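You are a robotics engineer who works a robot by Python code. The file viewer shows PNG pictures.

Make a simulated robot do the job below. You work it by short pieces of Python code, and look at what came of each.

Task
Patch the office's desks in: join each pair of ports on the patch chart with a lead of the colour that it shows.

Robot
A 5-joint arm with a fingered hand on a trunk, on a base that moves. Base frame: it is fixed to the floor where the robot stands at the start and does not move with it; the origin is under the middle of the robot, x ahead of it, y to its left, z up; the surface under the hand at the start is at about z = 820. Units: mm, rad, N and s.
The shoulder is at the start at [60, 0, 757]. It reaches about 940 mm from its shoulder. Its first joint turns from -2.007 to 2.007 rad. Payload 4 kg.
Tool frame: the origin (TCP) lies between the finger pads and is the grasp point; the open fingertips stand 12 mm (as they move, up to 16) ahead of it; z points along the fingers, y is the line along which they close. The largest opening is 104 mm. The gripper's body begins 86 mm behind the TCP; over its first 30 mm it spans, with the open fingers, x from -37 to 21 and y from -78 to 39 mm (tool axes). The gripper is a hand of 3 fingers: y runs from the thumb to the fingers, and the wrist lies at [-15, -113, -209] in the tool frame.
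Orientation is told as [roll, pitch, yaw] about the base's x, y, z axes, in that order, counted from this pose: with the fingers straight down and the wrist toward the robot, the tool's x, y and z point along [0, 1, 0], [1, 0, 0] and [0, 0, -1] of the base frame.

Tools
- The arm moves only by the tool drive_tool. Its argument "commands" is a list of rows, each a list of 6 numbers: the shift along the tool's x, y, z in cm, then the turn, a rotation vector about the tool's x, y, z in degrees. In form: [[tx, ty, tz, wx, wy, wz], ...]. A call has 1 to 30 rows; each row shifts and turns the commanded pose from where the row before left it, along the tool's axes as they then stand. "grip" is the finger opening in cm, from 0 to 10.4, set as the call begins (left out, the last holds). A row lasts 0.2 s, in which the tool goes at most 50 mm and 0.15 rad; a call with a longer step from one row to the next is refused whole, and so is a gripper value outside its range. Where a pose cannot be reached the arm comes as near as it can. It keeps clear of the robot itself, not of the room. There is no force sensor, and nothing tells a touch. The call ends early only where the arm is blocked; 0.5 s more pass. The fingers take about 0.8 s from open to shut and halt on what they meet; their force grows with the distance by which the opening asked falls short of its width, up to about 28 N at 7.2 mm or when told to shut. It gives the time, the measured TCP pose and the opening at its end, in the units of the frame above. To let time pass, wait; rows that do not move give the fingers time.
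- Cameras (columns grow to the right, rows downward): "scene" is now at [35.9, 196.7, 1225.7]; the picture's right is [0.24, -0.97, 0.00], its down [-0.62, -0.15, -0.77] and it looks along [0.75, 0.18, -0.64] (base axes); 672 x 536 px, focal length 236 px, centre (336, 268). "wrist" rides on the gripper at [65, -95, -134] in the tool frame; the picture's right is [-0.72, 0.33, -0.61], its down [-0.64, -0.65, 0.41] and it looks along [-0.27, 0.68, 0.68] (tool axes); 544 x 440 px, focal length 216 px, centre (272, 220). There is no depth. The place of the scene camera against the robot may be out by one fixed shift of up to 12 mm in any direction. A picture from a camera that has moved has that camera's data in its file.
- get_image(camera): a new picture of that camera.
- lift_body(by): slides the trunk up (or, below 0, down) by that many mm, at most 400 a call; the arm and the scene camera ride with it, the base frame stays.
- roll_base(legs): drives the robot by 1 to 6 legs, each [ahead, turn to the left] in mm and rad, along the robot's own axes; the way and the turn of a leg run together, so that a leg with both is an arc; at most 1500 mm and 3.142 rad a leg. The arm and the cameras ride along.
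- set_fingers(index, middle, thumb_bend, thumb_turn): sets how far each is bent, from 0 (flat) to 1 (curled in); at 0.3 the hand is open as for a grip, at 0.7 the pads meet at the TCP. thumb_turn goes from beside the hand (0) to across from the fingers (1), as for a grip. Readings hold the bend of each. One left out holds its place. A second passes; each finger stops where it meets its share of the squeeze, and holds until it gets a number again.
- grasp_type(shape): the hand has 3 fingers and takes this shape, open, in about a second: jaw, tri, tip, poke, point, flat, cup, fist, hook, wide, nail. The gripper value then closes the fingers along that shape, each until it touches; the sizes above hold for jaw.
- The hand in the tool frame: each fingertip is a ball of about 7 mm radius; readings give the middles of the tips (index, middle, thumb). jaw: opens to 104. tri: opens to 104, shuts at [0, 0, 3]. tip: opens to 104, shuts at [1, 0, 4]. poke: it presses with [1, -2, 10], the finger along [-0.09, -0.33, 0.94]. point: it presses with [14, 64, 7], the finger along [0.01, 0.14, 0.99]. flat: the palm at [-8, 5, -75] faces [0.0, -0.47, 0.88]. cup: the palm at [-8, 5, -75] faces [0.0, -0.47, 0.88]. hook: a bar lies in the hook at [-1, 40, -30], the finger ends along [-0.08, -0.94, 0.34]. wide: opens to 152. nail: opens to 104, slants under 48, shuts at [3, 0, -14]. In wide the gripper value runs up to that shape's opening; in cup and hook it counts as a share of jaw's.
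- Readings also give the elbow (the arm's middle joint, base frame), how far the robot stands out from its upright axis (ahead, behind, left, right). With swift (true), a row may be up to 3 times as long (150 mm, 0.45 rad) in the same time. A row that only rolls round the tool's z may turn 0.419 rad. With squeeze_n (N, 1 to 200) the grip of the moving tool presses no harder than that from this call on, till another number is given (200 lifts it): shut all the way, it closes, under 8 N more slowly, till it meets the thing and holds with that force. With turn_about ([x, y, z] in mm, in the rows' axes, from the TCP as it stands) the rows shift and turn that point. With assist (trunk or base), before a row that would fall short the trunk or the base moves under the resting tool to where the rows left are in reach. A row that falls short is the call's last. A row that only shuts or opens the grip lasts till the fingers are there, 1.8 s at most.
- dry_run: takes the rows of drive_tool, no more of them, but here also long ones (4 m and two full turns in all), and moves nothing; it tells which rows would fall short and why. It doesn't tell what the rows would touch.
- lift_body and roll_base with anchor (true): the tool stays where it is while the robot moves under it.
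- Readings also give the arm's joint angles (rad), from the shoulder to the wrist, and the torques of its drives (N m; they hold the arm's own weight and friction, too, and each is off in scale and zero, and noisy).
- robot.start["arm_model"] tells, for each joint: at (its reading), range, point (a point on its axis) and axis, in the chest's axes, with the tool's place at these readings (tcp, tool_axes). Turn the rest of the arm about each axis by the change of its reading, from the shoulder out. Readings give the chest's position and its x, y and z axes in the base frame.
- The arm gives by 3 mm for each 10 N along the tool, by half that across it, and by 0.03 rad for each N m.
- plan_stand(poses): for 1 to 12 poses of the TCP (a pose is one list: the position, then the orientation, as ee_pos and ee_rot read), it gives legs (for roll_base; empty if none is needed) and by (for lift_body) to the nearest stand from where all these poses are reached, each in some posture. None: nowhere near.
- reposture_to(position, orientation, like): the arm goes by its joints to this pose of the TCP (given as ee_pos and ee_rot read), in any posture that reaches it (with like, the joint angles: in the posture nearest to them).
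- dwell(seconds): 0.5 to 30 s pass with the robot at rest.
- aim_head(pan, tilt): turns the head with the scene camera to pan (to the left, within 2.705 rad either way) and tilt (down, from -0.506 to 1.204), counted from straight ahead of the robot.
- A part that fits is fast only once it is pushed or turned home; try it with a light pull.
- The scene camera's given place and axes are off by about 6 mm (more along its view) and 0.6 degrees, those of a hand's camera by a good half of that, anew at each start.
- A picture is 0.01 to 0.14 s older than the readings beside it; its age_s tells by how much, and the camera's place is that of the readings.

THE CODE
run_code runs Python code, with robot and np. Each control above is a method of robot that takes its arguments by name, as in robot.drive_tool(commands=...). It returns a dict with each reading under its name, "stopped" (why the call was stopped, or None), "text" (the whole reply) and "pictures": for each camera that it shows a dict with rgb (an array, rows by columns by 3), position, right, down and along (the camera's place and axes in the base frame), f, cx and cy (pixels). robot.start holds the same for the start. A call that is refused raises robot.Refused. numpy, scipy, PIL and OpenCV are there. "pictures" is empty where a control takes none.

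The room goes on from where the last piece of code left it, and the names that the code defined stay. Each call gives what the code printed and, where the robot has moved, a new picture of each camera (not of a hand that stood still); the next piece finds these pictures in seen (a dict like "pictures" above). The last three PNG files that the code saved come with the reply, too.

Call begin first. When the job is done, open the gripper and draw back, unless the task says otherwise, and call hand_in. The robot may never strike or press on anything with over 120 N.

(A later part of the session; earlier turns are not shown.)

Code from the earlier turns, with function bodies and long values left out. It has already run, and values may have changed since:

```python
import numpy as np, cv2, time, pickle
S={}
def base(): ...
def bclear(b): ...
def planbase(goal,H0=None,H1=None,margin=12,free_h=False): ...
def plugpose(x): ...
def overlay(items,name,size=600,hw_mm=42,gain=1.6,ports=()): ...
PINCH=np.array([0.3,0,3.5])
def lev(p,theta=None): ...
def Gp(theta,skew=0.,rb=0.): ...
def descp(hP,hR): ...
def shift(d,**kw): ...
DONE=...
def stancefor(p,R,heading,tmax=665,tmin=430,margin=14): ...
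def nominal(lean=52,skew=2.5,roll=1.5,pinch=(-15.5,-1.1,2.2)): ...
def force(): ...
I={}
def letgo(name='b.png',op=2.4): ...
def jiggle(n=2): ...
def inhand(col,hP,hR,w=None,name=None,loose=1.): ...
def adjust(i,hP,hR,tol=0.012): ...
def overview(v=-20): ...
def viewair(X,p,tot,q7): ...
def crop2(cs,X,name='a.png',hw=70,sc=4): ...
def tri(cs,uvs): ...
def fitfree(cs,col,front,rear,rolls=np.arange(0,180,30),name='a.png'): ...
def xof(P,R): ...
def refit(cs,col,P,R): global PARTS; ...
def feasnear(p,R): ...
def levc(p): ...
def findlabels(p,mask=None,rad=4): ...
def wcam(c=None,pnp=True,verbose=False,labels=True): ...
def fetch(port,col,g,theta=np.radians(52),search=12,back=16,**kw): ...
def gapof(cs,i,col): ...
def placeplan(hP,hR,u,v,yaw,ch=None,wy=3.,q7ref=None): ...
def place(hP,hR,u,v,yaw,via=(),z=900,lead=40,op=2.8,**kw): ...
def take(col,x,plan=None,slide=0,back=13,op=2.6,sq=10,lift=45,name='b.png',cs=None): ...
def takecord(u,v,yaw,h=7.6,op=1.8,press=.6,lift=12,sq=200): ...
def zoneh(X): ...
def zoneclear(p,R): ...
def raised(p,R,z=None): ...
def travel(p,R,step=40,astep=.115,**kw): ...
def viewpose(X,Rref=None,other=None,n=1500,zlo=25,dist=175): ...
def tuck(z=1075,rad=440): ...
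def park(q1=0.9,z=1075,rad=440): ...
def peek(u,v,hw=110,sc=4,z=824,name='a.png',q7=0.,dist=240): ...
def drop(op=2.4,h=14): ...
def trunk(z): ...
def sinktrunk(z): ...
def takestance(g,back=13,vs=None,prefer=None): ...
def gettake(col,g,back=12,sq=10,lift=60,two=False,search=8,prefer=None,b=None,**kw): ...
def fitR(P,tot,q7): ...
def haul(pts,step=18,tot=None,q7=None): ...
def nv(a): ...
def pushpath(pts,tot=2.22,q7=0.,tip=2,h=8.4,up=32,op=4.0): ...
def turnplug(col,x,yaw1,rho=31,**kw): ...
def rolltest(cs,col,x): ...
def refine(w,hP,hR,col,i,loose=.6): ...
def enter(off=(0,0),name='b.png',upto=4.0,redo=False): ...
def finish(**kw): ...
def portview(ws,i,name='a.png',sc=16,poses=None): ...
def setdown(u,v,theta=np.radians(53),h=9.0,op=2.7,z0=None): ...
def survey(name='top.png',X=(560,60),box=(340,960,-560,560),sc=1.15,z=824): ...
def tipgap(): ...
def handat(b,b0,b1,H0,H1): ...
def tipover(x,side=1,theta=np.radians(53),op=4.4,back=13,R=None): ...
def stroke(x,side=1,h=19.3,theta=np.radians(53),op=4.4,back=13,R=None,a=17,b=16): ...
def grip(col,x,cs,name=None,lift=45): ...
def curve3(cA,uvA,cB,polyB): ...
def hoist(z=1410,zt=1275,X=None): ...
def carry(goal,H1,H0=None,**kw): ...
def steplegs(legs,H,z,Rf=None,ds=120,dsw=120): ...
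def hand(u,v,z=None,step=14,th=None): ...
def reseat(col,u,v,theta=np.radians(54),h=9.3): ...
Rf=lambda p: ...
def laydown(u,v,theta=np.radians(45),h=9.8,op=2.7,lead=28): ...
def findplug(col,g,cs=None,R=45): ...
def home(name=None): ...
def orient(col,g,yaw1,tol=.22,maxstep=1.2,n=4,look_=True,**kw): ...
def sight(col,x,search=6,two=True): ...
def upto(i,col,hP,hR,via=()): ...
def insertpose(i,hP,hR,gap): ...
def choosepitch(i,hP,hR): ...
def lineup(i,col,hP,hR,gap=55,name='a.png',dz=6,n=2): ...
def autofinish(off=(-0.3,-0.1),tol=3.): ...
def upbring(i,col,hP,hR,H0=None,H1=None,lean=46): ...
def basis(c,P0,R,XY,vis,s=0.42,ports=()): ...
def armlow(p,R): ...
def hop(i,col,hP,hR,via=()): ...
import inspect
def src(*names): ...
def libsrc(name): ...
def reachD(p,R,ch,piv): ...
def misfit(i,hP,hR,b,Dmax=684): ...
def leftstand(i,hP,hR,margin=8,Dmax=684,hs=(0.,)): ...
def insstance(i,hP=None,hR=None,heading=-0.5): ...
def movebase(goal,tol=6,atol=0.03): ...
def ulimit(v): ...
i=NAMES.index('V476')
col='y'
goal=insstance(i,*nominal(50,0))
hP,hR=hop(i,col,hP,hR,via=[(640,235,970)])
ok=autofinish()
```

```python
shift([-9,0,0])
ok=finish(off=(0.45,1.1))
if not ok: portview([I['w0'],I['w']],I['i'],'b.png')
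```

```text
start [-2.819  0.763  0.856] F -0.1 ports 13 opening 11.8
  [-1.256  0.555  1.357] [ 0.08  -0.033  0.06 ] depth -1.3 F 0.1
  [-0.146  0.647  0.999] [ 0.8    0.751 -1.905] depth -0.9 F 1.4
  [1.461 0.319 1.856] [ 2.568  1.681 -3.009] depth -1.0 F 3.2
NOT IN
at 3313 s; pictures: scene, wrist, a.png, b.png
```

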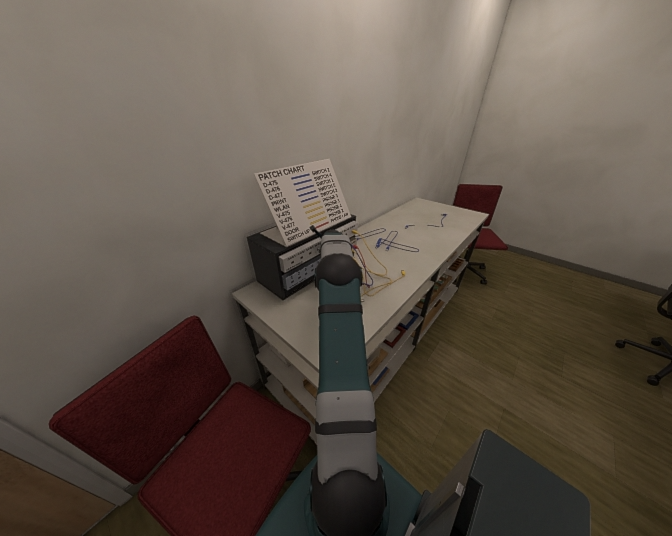

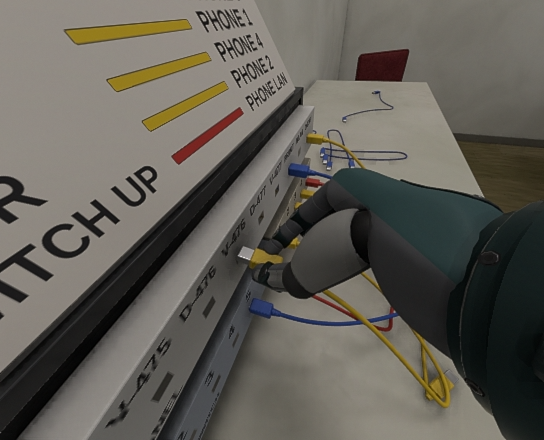

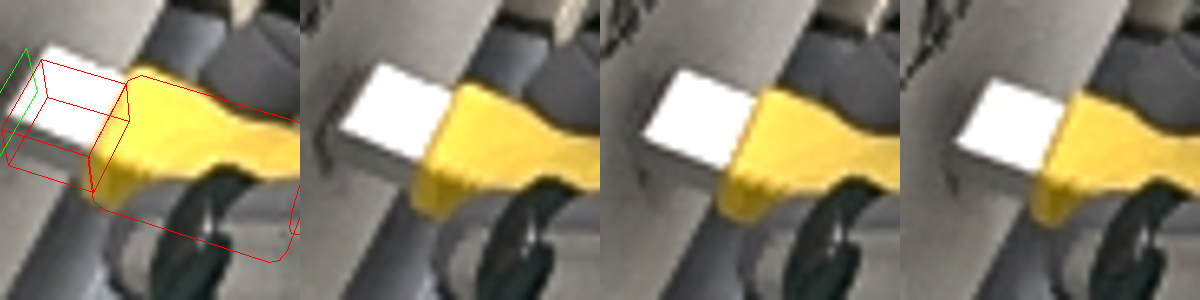

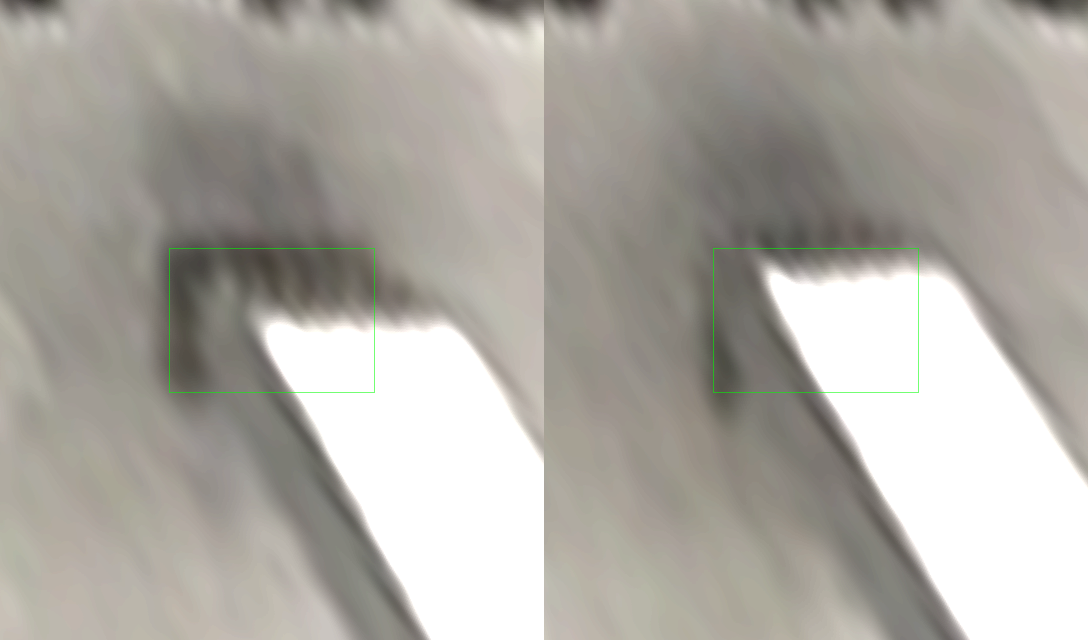

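```python
shift([-14,0,0])
libsrc('inhand');libsrc('fitfaces');libsrc('poseprior')
hP,hR,w=inhand(col,I['hP'],I['hR'],name='a.png',loose=2.5)
P,R,q=refine(w,hP,hR,col,i,loose=2);print(descp(P,R),q,tipgap())
overlay([(w,w['tp']+w['tR']@P,w['tR']@R)],'b.png',size=600,hw_mm=26,ports=[i],gain=1.6)
```

```text
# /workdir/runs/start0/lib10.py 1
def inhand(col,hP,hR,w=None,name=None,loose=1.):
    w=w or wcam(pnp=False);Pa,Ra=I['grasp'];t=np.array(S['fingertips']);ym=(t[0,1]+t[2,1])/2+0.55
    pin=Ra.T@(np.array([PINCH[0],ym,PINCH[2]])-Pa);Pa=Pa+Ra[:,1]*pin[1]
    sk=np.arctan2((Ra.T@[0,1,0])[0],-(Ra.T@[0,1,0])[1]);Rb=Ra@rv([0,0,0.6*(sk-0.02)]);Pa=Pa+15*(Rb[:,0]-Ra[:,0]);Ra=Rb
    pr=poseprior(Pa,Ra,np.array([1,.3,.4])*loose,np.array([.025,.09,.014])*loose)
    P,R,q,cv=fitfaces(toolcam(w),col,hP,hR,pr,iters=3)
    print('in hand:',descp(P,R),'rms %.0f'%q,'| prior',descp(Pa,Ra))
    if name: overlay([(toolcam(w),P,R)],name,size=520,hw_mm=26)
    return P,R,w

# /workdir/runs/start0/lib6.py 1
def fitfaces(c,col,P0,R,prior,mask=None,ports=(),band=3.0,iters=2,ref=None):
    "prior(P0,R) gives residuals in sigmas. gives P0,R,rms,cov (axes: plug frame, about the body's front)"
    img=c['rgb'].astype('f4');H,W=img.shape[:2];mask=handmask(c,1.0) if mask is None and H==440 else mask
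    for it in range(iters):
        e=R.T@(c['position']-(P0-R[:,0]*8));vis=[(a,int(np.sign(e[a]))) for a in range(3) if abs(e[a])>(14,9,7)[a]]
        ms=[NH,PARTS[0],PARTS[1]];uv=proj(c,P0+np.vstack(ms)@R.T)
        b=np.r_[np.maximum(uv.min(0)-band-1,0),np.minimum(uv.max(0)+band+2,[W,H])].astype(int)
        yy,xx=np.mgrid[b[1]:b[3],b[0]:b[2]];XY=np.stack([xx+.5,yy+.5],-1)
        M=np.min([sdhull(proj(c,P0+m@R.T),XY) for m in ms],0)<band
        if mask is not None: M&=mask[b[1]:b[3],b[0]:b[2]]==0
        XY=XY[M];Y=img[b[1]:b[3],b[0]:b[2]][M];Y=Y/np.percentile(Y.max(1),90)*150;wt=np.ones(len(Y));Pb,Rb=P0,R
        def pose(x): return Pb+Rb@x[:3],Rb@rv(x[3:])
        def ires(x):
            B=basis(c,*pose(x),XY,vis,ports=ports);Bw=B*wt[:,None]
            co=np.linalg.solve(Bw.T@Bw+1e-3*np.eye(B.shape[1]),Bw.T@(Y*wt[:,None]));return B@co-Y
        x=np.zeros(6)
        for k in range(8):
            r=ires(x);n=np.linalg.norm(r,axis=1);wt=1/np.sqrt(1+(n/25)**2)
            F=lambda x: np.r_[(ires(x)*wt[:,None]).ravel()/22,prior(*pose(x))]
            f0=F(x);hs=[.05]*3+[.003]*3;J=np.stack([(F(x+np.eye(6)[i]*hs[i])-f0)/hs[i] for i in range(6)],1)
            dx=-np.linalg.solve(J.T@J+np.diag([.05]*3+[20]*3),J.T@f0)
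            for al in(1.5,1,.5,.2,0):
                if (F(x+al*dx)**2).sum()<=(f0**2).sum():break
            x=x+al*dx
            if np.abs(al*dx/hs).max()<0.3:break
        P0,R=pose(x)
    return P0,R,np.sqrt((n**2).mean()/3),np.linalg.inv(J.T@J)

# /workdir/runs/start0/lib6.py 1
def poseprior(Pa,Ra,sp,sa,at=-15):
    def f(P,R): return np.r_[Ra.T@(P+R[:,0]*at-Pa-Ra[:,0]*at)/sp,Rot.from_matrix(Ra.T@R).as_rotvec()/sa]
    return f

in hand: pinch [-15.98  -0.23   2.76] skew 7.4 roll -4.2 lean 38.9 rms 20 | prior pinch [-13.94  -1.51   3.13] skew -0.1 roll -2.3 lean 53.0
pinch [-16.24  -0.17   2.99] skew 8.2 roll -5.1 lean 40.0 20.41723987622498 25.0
at 3314 s; pictures: scene, wrist, a.png, b.png
```

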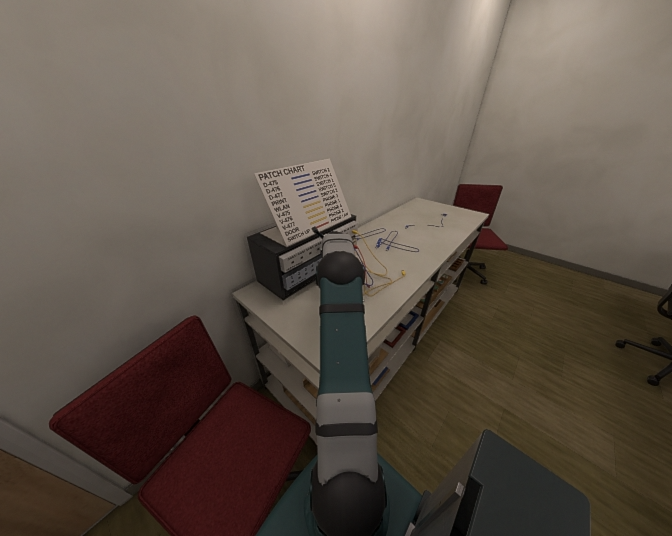

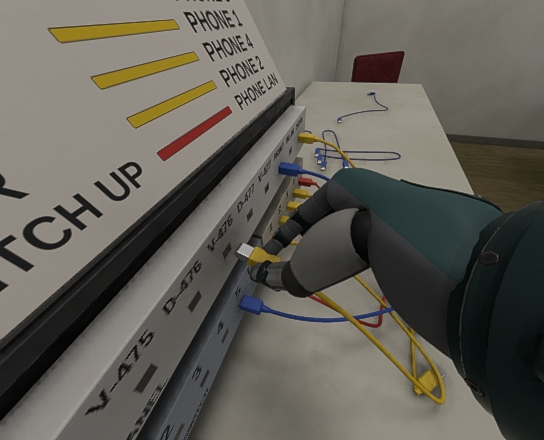

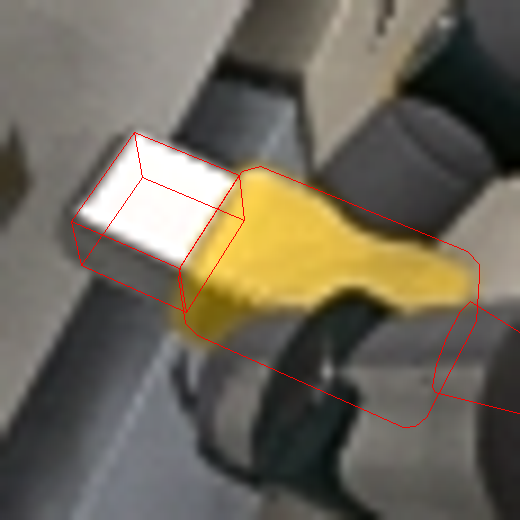

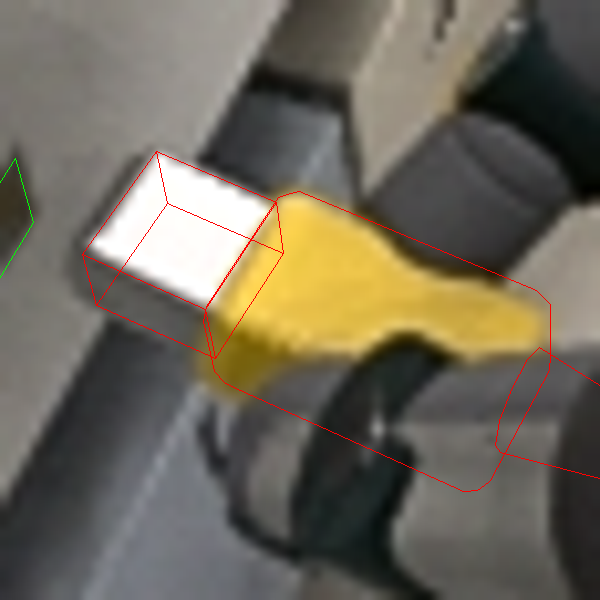

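```python
hand(670,225,1000,step=12,th=50)
hand(645,250,930,step=12,th=48)
trunk(975)
g=laydown(668,258);print(g)
peek(600,230,hw=130,sc=3.5)
```

```text
[679.996 258.292   0.024]
at 3333 s; pictures: scene, wrist, a.png
```

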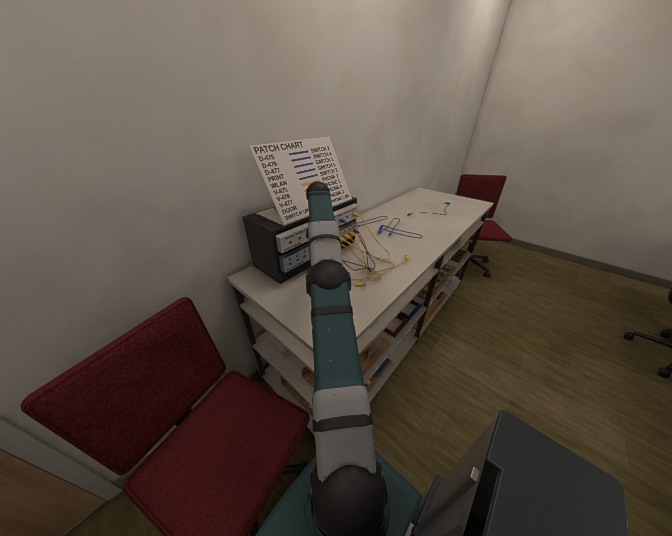

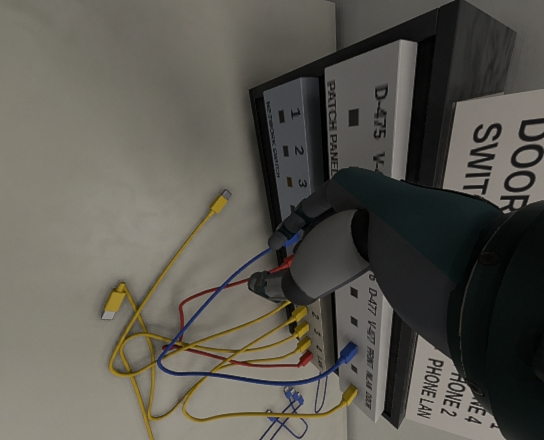

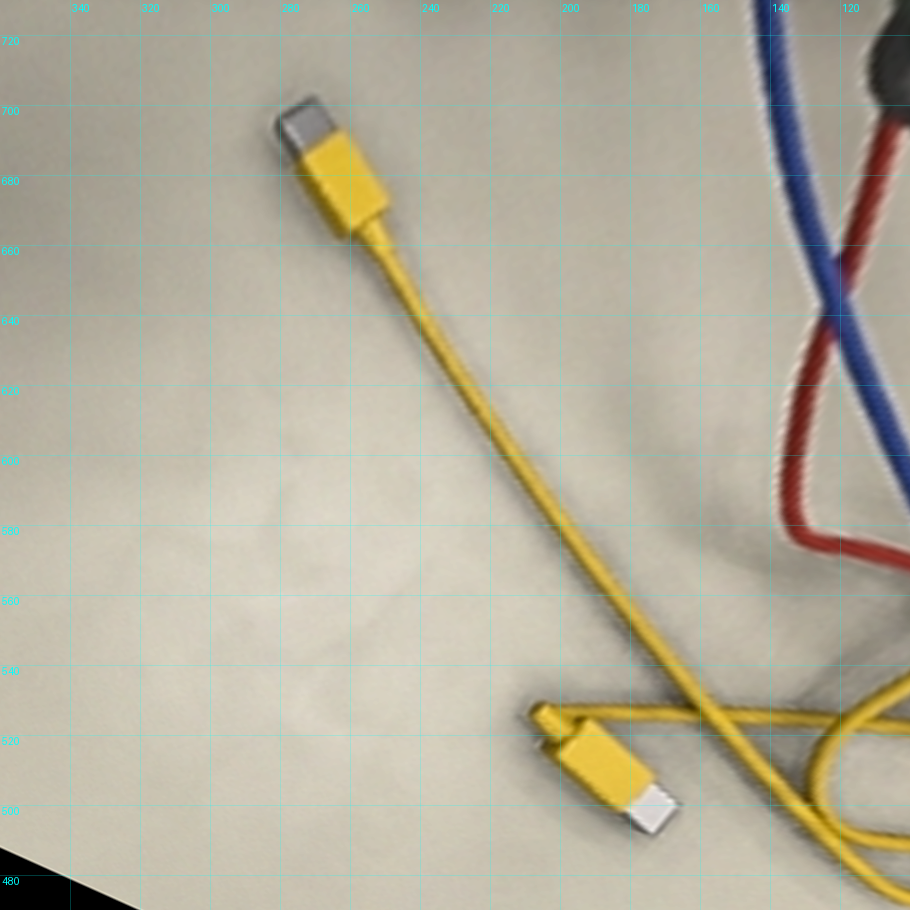

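```python
g=np.array([688.5,268,np.radians(32),0,0,0])
P0,Rp=plugpose(g);R=Rp@Gp(np.radians(53),.0,.015);p=P0-15*Rp[:,0]-R@PINCH
goal=insstance(i,*nominal(47,0));print('goal',goal)
for h in(-1.5,-1.35,-1.2,-1.0,-.5):
    b=stancefor(p,R,h)
    if b is not None: print(h,np.round(b,2),np.round(planbase(goal,(640,300),(640,300),b0=b),2).tolist())
```

```text
goal [ 50.347 774.025   0.   ]
-1.5 [ 15.   414.32  -1.5 ] [[0.0, 0.13], [-367.37, 0.0], [0.0, 1.37], [110.0, 0.0]]
-1.35 [ 10.   412.21  -1.35] [[0.0, -0.03], [-368.46, 0.0], [0.0, 1.38], [110.0, 0.0]]
-1.2 [ 10.   407.81  -1.2 ] [[0.0, -0.18], [-372.78, 0.0], [0.0, 1.38], [110.0, 0.0]]
-1.0 [  5.  401.2  -1. ] [[0.0, -0.4], [-378.39, 0.0], [0.0, 1.4], [110.0, 0.0]]
-0.5 [-15.   379.43  -0.5 ] [[-200.0, 0.0], [0.0, 1.39], [383.72, 0.0], [0.0, -0.89]]
at 3333 s; pictures: none, as the robot has not moved
```

```python
tuck();movebase([8,412,-1.37]);print(base())
x,cs=sight('y',g,search=8)
```

```text
[  8.602 413.354  -1.368]
plug [686.7 270. ] yaw 32.8 lift 0.0 pitch 0.6 roll -3.4 rms 0.10
skew 0.0
at 3357 s; pictures: scene, wrist, a.png
```

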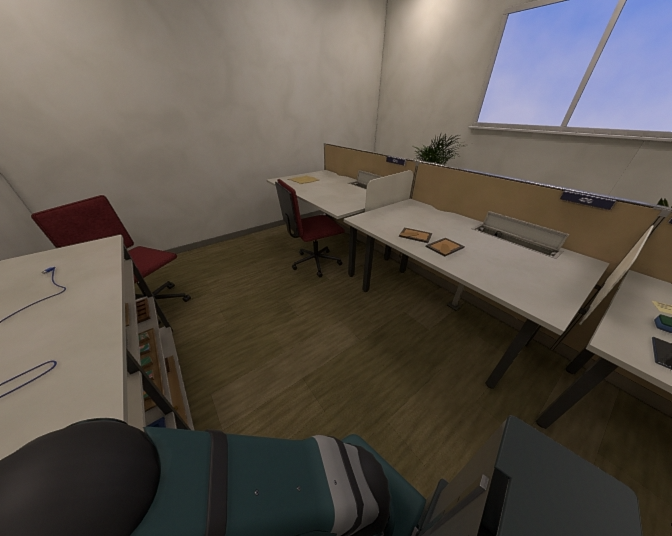

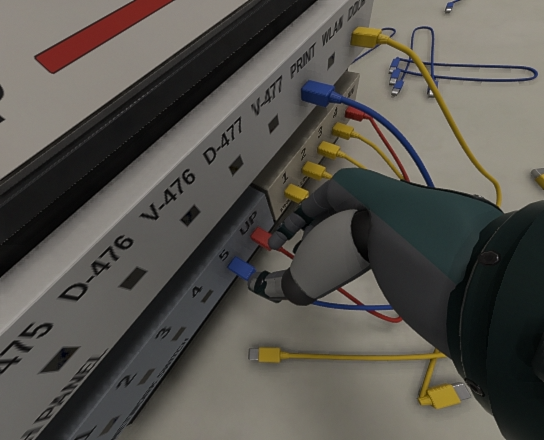

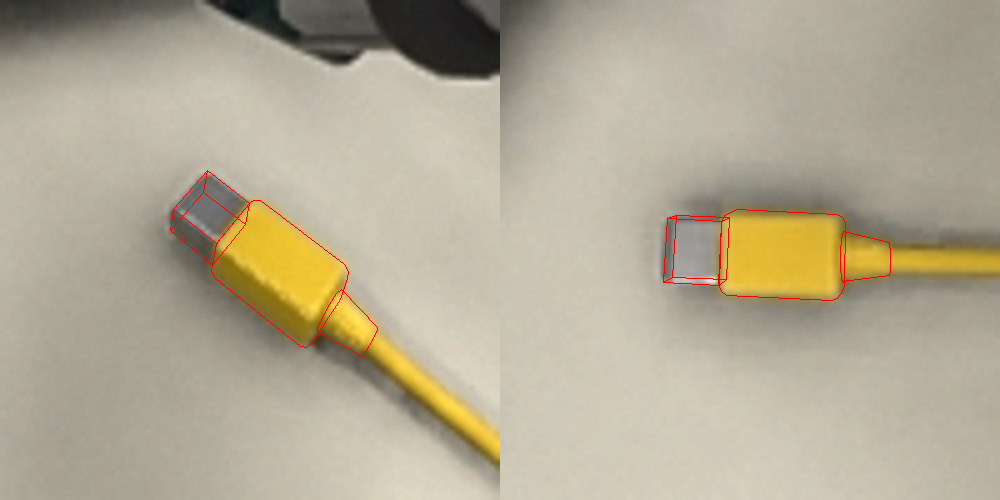

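```python
hP,hR=grip(col,x,cs,lift=14)
t0=S['time_s']
hand(650,290,845,step=10,th=57)
carry(goal,(640,290),(650,290),z=845,Rf=lambda p:lev(p,np.radians(57)),ds=95,dsw=110)
print(base(),bclear(base()),S['time_s']-t0)
hand(660,270,850,step=12,th=57)
hP,hR,w=inhand(col,hP,hR,name='a.png');print(tipgap())
```

```text
skew 0.0 q [-1.168  0.653  1.963 -0.592  1.105]
before closing: pinch [-14.72  -0.68   3.25] skew -0.2 roll -0.4 lean 53.8 wrist 1.25
opening 11.3 [[0.7, 11.8, 4.3], [1.8, -13.9, 3.2]]
in hand: pinch [-16.1   -0.56   3.33] skew 1.4 roll 0.3 lean 53.6 rms 19 | prior pinch [-14.71  -0.5    3.25] skew 0.6 roll -0.4 lean 53.8
legs [[0.0, -0.01], [-367.07, 0.0], [0.0, 1.38], [110.0, 0.0]]
[ 50.877 772.467   0.003] 8.12696473682928 40.09999999999991
in hand: pinch [-17.11  -0.27   3.21] skew -0.3 roll 2.7 lean 52.6 rms 20 | prior pinch [-14.71  -0.15   3.25] skew 0.6 roll -0.4 lean 53.8
26.799999999999997
at 3409 s; pictures: scene, wrist, b.png, a.png
```

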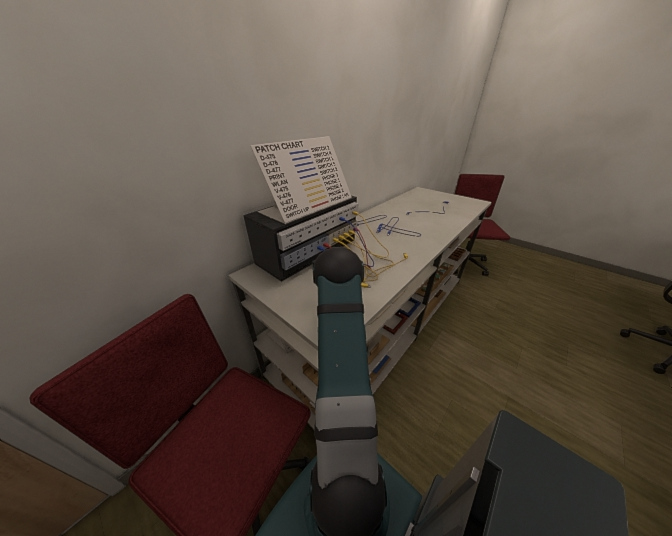

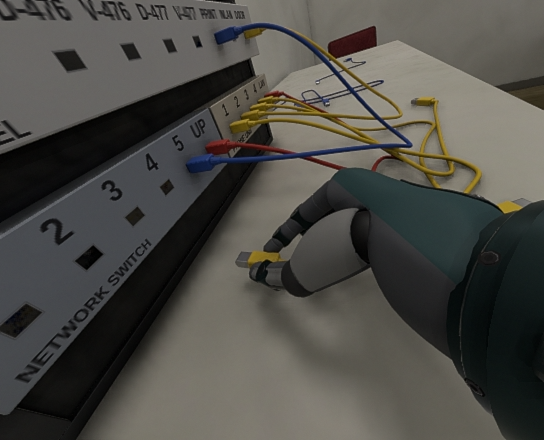

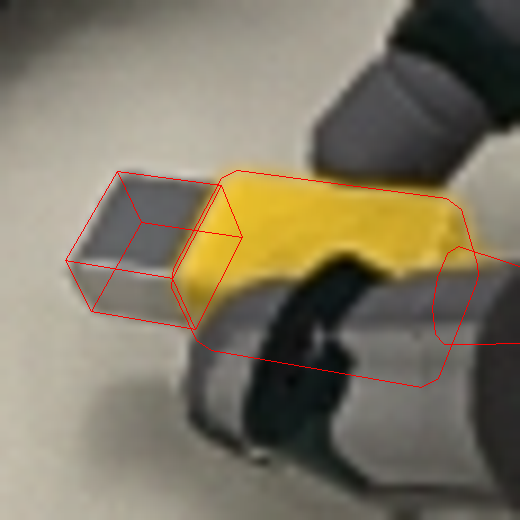

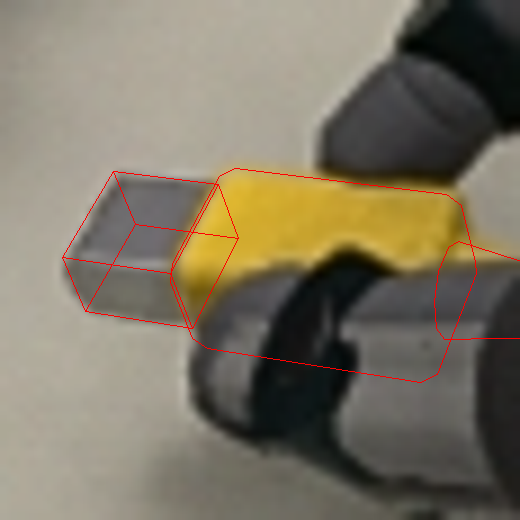

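```python
hP,hR=hop(i,col,hP,hR,via=[(660,250,985)])
lean=float(descp(hP,hR).split('lean')[1])
if lean>43: ok=autofinish();print(ok,DONE)
```

```text
in hand: pinch [-16.66  -0.42   2.02] skew 0.8 roll 1.0 lean 50.2 rms 23 | prior pinch [-14.7   -1.1    3.25] skew 0.6 roll -0.4 lean 53.8
in hand: pinch [-16.98  -0.63   2.72] skew 0.9 roll 0.1 lean 47.7 rms 22 | prior pinch [-14.7   -0.9    3.25] skew 0.6 roll -0.4 lean 53.8
in hand: pinch [-17.    -0.53   3.02] skew 1.2 roll 2.1 lean 45.6 rms 23 | prior pinch [-14.7   -0.9    3.25] skew 0.6 roll -0.4 lean 53.8
misfit 0.01 roll,pitch(down),yaw [ 0.1 -1.1  0.1] (array([0.79 , 0.965, 0.967, 0.192, 1.03 ]), True)
25.9
near fit: pinch [-16.92  -0.58   3.19] skew 1.7 roll 2.2 lean 44.6 rms 21 tip moved [-0.02 -0.18  0.37]
start [-2.59  -0.083  0.217] F -0.7 ports 14 opening 10.6
  [-1.129 -0.901 -0.17 ] [ 0.001 -0.05   0.017] depth -1.1 F 0.1
  [ 0.511 -0.16   0.388] [ 0.026 -0.07   0.03 ] depth 0.5 F 0.2
  [ 1.486 -0.27   0.094] [ 0.018 -0.087 -0.021] depth 1.5 F 1.2
  [ 2.593 -0.66  -0.302] [ 0.43   0.243 -0.422] depth 2.2 F 2.1
  [ 4.781 -0.591 -0.543] [ 0.995  0.124 -0.455] depth 3.8 F 3.4
  [ 6.7  0.1 -0.4] [ 1.1 -0.6  0.4] depth 5.6 F 4.8 sq 10 gap 24.7
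  [ 8.2 -0.3 -0.3] [ 1.5 -0.4  0.4] depth 6.8 F 7.8 sq 10 gap 24.4
  [ 9.6 -0.7  0.4] [ 1.9 -0.6  0.1] depth 7.8 F 10.0 sq 14 gap 24.4
  [11.1 -0.7  0.7] [ 2.9 -0.3  0.1] depth 8.4 F 12.7 sq 14 gap 25.2
  [14.8  0.1  0.2] [ 2.1 -0.9  0.8] depth 12.7 F 11.6 sq 14 gap 24.9
  [15.2 -0.1 -0.1] [ 2.1 -0.8  0.7] depth 13.3 F 14.3 sq 14 gap 23.2
  [16.  -0.   0.3] [ 2.9 -0.5  0.6] depth 13.2 F 16.9 sq 14 gap 24.8
pulled with 3.3 N [12.506  0.504 -1.055]
gap to the panel -0.8 -0.1
done
True {'P4': 'y', 'PLAN': 'r', 'S5': 'b', 'SUP': 'r', 'P3': 'y', 'P2': 'y', 'P1': 'y', 'DOOR': 'y', 'PRINT': 'b', 'V476': 'y'}
at 3436 s; pictures: scene, wrist, a.png, b.png
```

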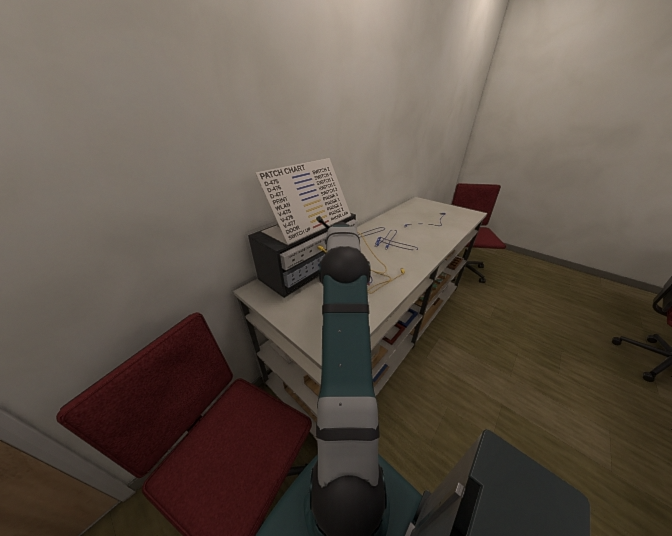

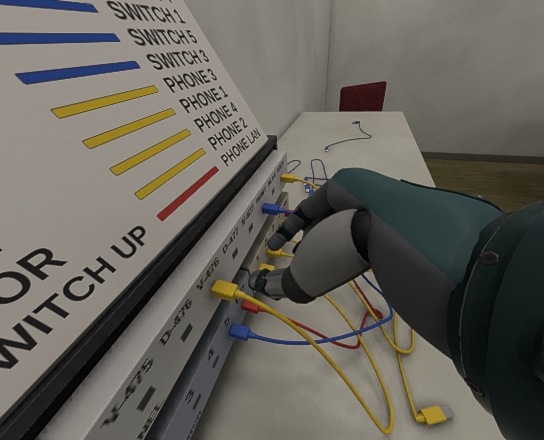

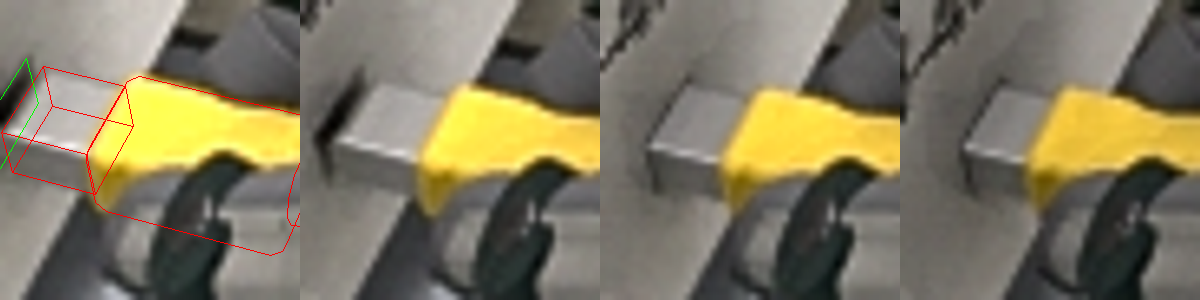

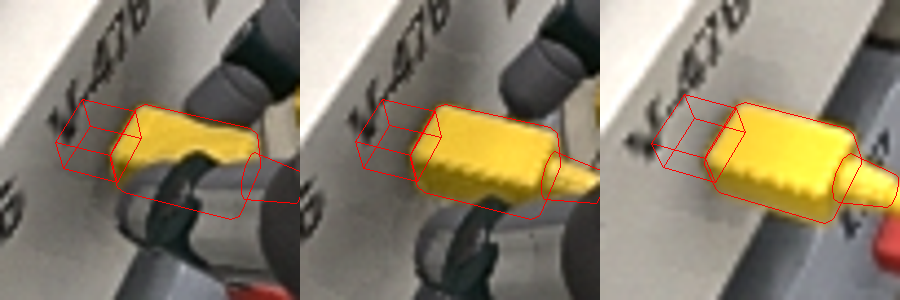

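```python
tuck();trunk(975)
peek(500,100,hw=210,sc=2.4,dist=300)
```

```text
at 3446 s; pictures: scene, wrist, a.png
```

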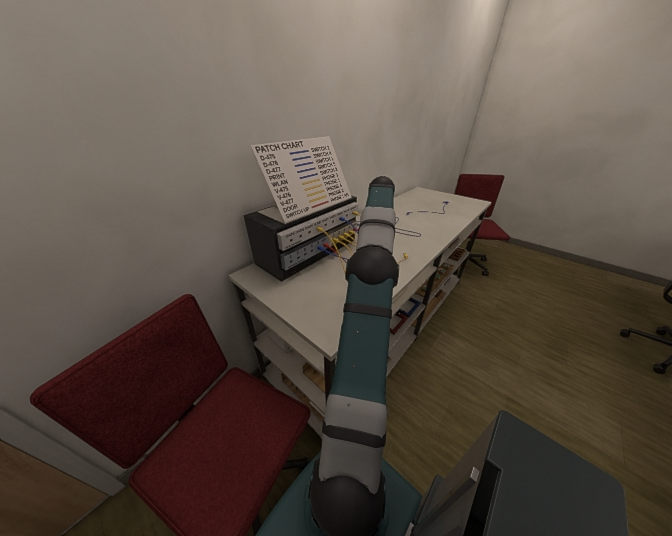

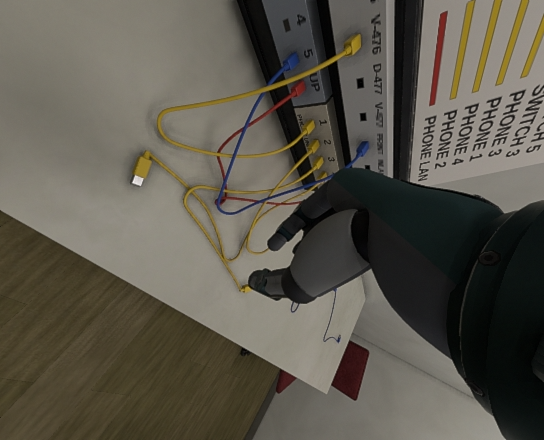

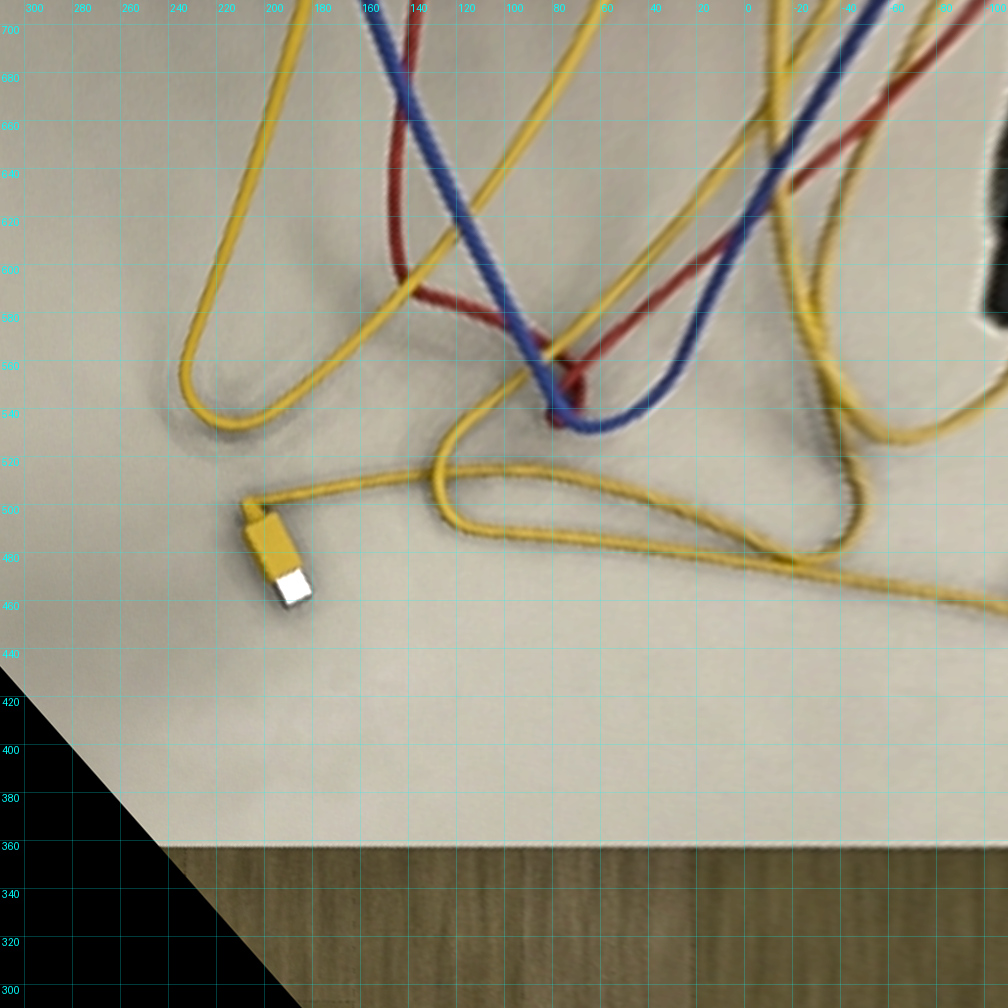

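```python
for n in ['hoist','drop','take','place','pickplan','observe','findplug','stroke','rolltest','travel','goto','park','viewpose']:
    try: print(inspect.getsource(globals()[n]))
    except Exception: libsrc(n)
```

```text
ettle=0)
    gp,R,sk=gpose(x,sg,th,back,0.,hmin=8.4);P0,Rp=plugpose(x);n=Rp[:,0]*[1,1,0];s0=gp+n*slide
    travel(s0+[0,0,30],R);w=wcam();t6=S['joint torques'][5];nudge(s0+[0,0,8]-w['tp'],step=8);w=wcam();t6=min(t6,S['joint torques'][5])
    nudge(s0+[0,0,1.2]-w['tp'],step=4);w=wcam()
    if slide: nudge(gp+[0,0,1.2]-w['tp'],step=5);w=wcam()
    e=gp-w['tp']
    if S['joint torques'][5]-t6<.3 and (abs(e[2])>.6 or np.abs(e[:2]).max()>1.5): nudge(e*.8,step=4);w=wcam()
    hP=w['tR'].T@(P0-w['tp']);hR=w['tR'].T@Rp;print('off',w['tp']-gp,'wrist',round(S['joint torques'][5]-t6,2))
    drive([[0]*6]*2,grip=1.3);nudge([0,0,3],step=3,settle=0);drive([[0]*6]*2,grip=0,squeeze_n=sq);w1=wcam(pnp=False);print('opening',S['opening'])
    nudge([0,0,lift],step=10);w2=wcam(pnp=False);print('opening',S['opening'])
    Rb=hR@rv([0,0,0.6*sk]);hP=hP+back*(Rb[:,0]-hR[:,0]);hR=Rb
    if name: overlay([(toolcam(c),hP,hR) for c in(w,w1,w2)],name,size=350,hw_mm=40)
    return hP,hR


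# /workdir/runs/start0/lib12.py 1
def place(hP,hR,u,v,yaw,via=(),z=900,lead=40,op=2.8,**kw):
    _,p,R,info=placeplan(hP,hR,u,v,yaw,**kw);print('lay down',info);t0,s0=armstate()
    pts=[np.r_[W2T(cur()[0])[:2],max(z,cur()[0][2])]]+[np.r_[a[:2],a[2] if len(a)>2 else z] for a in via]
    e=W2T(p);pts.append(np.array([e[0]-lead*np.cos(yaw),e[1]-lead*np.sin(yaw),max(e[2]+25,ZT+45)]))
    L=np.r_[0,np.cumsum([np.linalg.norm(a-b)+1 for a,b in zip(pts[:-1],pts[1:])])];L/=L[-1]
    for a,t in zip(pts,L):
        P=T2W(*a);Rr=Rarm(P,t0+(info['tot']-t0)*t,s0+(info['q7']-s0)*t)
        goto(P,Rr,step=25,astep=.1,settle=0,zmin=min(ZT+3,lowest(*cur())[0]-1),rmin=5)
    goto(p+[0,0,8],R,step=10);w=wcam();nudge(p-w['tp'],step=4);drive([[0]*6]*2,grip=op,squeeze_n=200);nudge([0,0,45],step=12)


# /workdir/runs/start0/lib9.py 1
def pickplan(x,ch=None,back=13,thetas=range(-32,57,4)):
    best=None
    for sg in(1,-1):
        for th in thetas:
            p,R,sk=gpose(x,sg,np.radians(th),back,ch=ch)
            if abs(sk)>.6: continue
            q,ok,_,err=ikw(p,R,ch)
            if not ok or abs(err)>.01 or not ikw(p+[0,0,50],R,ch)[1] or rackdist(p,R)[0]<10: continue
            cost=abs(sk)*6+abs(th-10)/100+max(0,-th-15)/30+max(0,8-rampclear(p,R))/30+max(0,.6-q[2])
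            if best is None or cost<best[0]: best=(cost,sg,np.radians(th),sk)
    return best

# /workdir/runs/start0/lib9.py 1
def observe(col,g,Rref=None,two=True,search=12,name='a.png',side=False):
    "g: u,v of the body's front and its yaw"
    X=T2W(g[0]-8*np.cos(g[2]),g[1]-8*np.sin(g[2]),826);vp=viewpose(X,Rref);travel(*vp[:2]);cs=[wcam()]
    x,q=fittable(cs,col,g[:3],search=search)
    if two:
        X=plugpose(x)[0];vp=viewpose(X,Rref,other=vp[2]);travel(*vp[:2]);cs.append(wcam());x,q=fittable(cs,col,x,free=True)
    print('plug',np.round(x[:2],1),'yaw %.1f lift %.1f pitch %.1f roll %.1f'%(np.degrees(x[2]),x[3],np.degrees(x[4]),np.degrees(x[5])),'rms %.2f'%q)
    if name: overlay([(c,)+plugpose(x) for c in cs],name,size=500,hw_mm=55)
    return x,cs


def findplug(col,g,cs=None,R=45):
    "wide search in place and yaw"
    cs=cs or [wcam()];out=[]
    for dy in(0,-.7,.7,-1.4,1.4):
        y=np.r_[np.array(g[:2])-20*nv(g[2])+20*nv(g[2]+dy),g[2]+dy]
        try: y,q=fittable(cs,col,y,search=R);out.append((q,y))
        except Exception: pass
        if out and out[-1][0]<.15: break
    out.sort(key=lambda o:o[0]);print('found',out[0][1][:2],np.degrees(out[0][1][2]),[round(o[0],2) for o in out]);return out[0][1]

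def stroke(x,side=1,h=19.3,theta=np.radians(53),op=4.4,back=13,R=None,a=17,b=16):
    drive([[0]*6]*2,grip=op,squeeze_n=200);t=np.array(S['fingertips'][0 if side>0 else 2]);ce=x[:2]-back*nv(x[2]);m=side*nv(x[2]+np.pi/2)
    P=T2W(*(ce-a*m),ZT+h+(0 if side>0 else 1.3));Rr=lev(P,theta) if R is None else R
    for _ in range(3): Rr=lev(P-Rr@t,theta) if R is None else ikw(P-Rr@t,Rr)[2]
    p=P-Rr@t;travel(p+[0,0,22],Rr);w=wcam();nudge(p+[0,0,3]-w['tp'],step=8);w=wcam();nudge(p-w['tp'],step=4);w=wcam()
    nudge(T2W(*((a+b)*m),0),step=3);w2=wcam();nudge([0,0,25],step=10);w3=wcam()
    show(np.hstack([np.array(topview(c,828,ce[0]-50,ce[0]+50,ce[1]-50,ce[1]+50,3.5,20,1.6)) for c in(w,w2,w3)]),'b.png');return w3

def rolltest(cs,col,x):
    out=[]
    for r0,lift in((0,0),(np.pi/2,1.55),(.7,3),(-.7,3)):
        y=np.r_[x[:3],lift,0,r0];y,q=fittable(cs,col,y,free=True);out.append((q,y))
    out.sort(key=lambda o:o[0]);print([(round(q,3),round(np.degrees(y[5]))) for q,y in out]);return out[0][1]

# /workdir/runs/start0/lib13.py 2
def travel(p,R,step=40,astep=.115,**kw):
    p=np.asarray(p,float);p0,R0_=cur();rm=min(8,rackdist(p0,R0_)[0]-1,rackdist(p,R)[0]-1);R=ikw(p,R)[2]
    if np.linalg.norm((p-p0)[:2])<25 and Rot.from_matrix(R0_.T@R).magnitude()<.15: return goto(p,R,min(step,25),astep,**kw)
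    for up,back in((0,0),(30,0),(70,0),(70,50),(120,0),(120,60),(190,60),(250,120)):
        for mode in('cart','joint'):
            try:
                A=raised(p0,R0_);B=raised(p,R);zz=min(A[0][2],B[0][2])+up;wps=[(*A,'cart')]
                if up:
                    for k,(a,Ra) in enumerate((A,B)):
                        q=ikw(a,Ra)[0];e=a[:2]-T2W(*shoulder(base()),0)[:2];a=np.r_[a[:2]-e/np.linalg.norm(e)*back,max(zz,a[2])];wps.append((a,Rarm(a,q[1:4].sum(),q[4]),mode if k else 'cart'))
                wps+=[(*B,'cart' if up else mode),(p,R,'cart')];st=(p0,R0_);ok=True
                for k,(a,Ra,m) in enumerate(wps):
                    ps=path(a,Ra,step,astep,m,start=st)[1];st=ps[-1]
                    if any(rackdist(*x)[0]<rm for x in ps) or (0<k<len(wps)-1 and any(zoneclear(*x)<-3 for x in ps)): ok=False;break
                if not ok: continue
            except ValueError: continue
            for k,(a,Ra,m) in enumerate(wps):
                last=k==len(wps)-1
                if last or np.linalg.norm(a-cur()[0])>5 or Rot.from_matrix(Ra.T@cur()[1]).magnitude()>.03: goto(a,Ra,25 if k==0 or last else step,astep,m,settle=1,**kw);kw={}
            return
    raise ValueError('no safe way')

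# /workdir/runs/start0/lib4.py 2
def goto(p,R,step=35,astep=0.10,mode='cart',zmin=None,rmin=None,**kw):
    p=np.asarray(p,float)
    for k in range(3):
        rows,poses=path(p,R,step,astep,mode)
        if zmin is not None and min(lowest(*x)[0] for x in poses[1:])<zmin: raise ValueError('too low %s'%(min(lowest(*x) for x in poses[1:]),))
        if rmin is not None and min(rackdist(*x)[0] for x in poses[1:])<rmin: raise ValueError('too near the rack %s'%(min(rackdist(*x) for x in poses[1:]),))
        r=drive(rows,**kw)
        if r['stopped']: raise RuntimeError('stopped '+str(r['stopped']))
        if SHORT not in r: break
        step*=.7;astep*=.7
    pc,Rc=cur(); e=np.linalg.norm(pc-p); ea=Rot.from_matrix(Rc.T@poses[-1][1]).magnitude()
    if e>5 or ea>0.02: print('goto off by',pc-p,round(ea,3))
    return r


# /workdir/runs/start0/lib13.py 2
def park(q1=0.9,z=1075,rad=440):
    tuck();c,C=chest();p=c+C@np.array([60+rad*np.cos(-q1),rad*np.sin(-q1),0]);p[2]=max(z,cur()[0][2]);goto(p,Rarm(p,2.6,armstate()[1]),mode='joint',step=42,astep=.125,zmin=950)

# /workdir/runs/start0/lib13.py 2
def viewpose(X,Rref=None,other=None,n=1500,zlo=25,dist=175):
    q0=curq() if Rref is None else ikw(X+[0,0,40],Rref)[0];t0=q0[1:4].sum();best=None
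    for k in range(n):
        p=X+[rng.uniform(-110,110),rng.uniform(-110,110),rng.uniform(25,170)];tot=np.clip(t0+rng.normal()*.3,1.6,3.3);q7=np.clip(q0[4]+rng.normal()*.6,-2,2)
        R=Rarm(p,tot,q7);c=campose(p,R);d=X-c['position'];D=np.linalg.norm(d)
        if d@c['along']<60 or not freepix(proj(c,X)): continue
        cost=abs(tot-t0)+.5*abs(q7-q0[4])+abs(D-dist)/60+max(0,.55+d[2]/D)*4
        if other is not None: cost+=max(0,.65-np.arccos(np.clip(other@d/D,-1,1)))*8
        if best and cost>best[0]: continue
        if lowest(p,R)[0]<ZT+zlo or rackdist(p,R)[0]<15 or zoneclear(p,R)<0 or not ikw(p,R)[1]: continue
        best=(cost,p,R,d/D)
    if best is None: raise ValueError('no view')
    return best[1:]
at 3446 s; pictures: none, as the robot has not moved
```

```python
tuck();movebase(np.array([-10,-500,-0.0]));park(1.2)
c=survey(X=(680,-600),box=(340,1000,-1250,-50),sc=1.05)
```

```text
at 3469 s; pictures: scene, wrist, top.png
```

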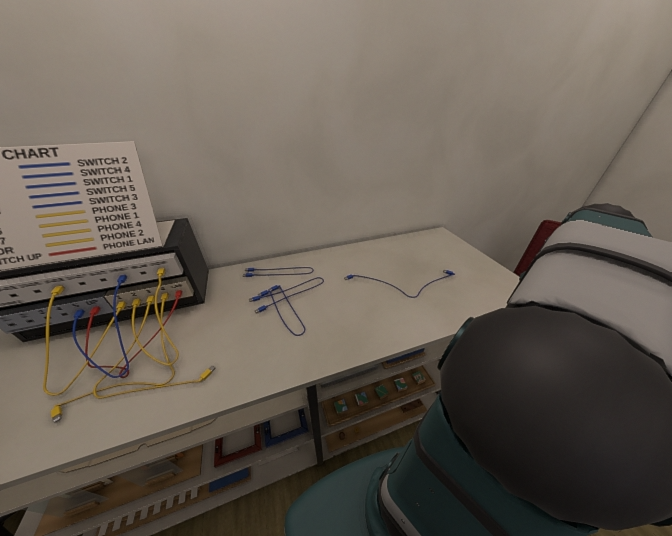

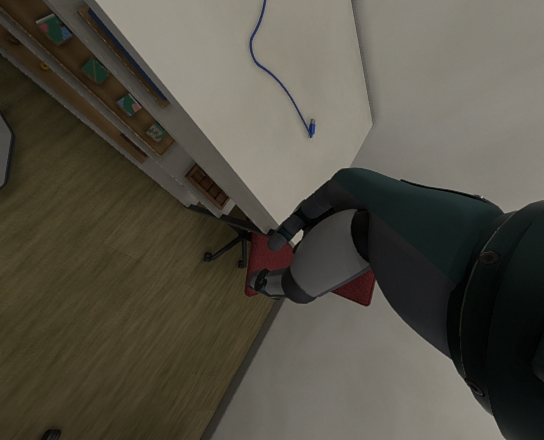

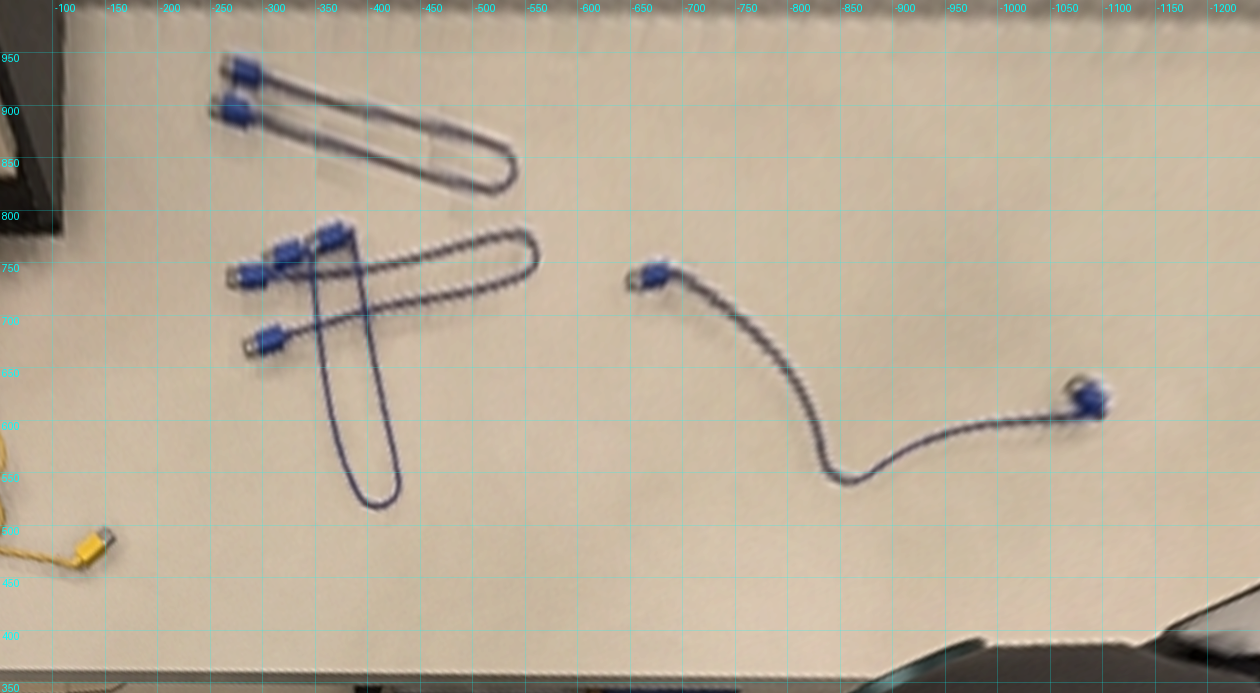

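```python
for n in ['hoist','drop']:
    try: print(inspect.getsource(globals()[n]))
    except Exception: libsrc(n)
peek(735,-340,hw=100,sc=5,dist=200)
```

```text
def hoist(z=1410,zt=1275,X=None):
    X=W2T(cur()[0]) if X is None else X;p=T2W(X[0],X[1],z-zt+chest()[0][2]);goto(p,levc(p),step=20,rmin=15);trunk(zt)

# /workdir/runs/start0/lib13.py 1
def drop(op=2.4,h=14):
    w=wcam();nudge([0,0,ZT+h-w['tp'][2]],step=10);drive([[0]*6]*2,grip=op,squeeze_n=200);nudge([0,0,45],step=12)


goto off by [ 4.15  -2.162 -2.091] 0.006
at 3474 s; pictures: scene, wrist, a.png
```

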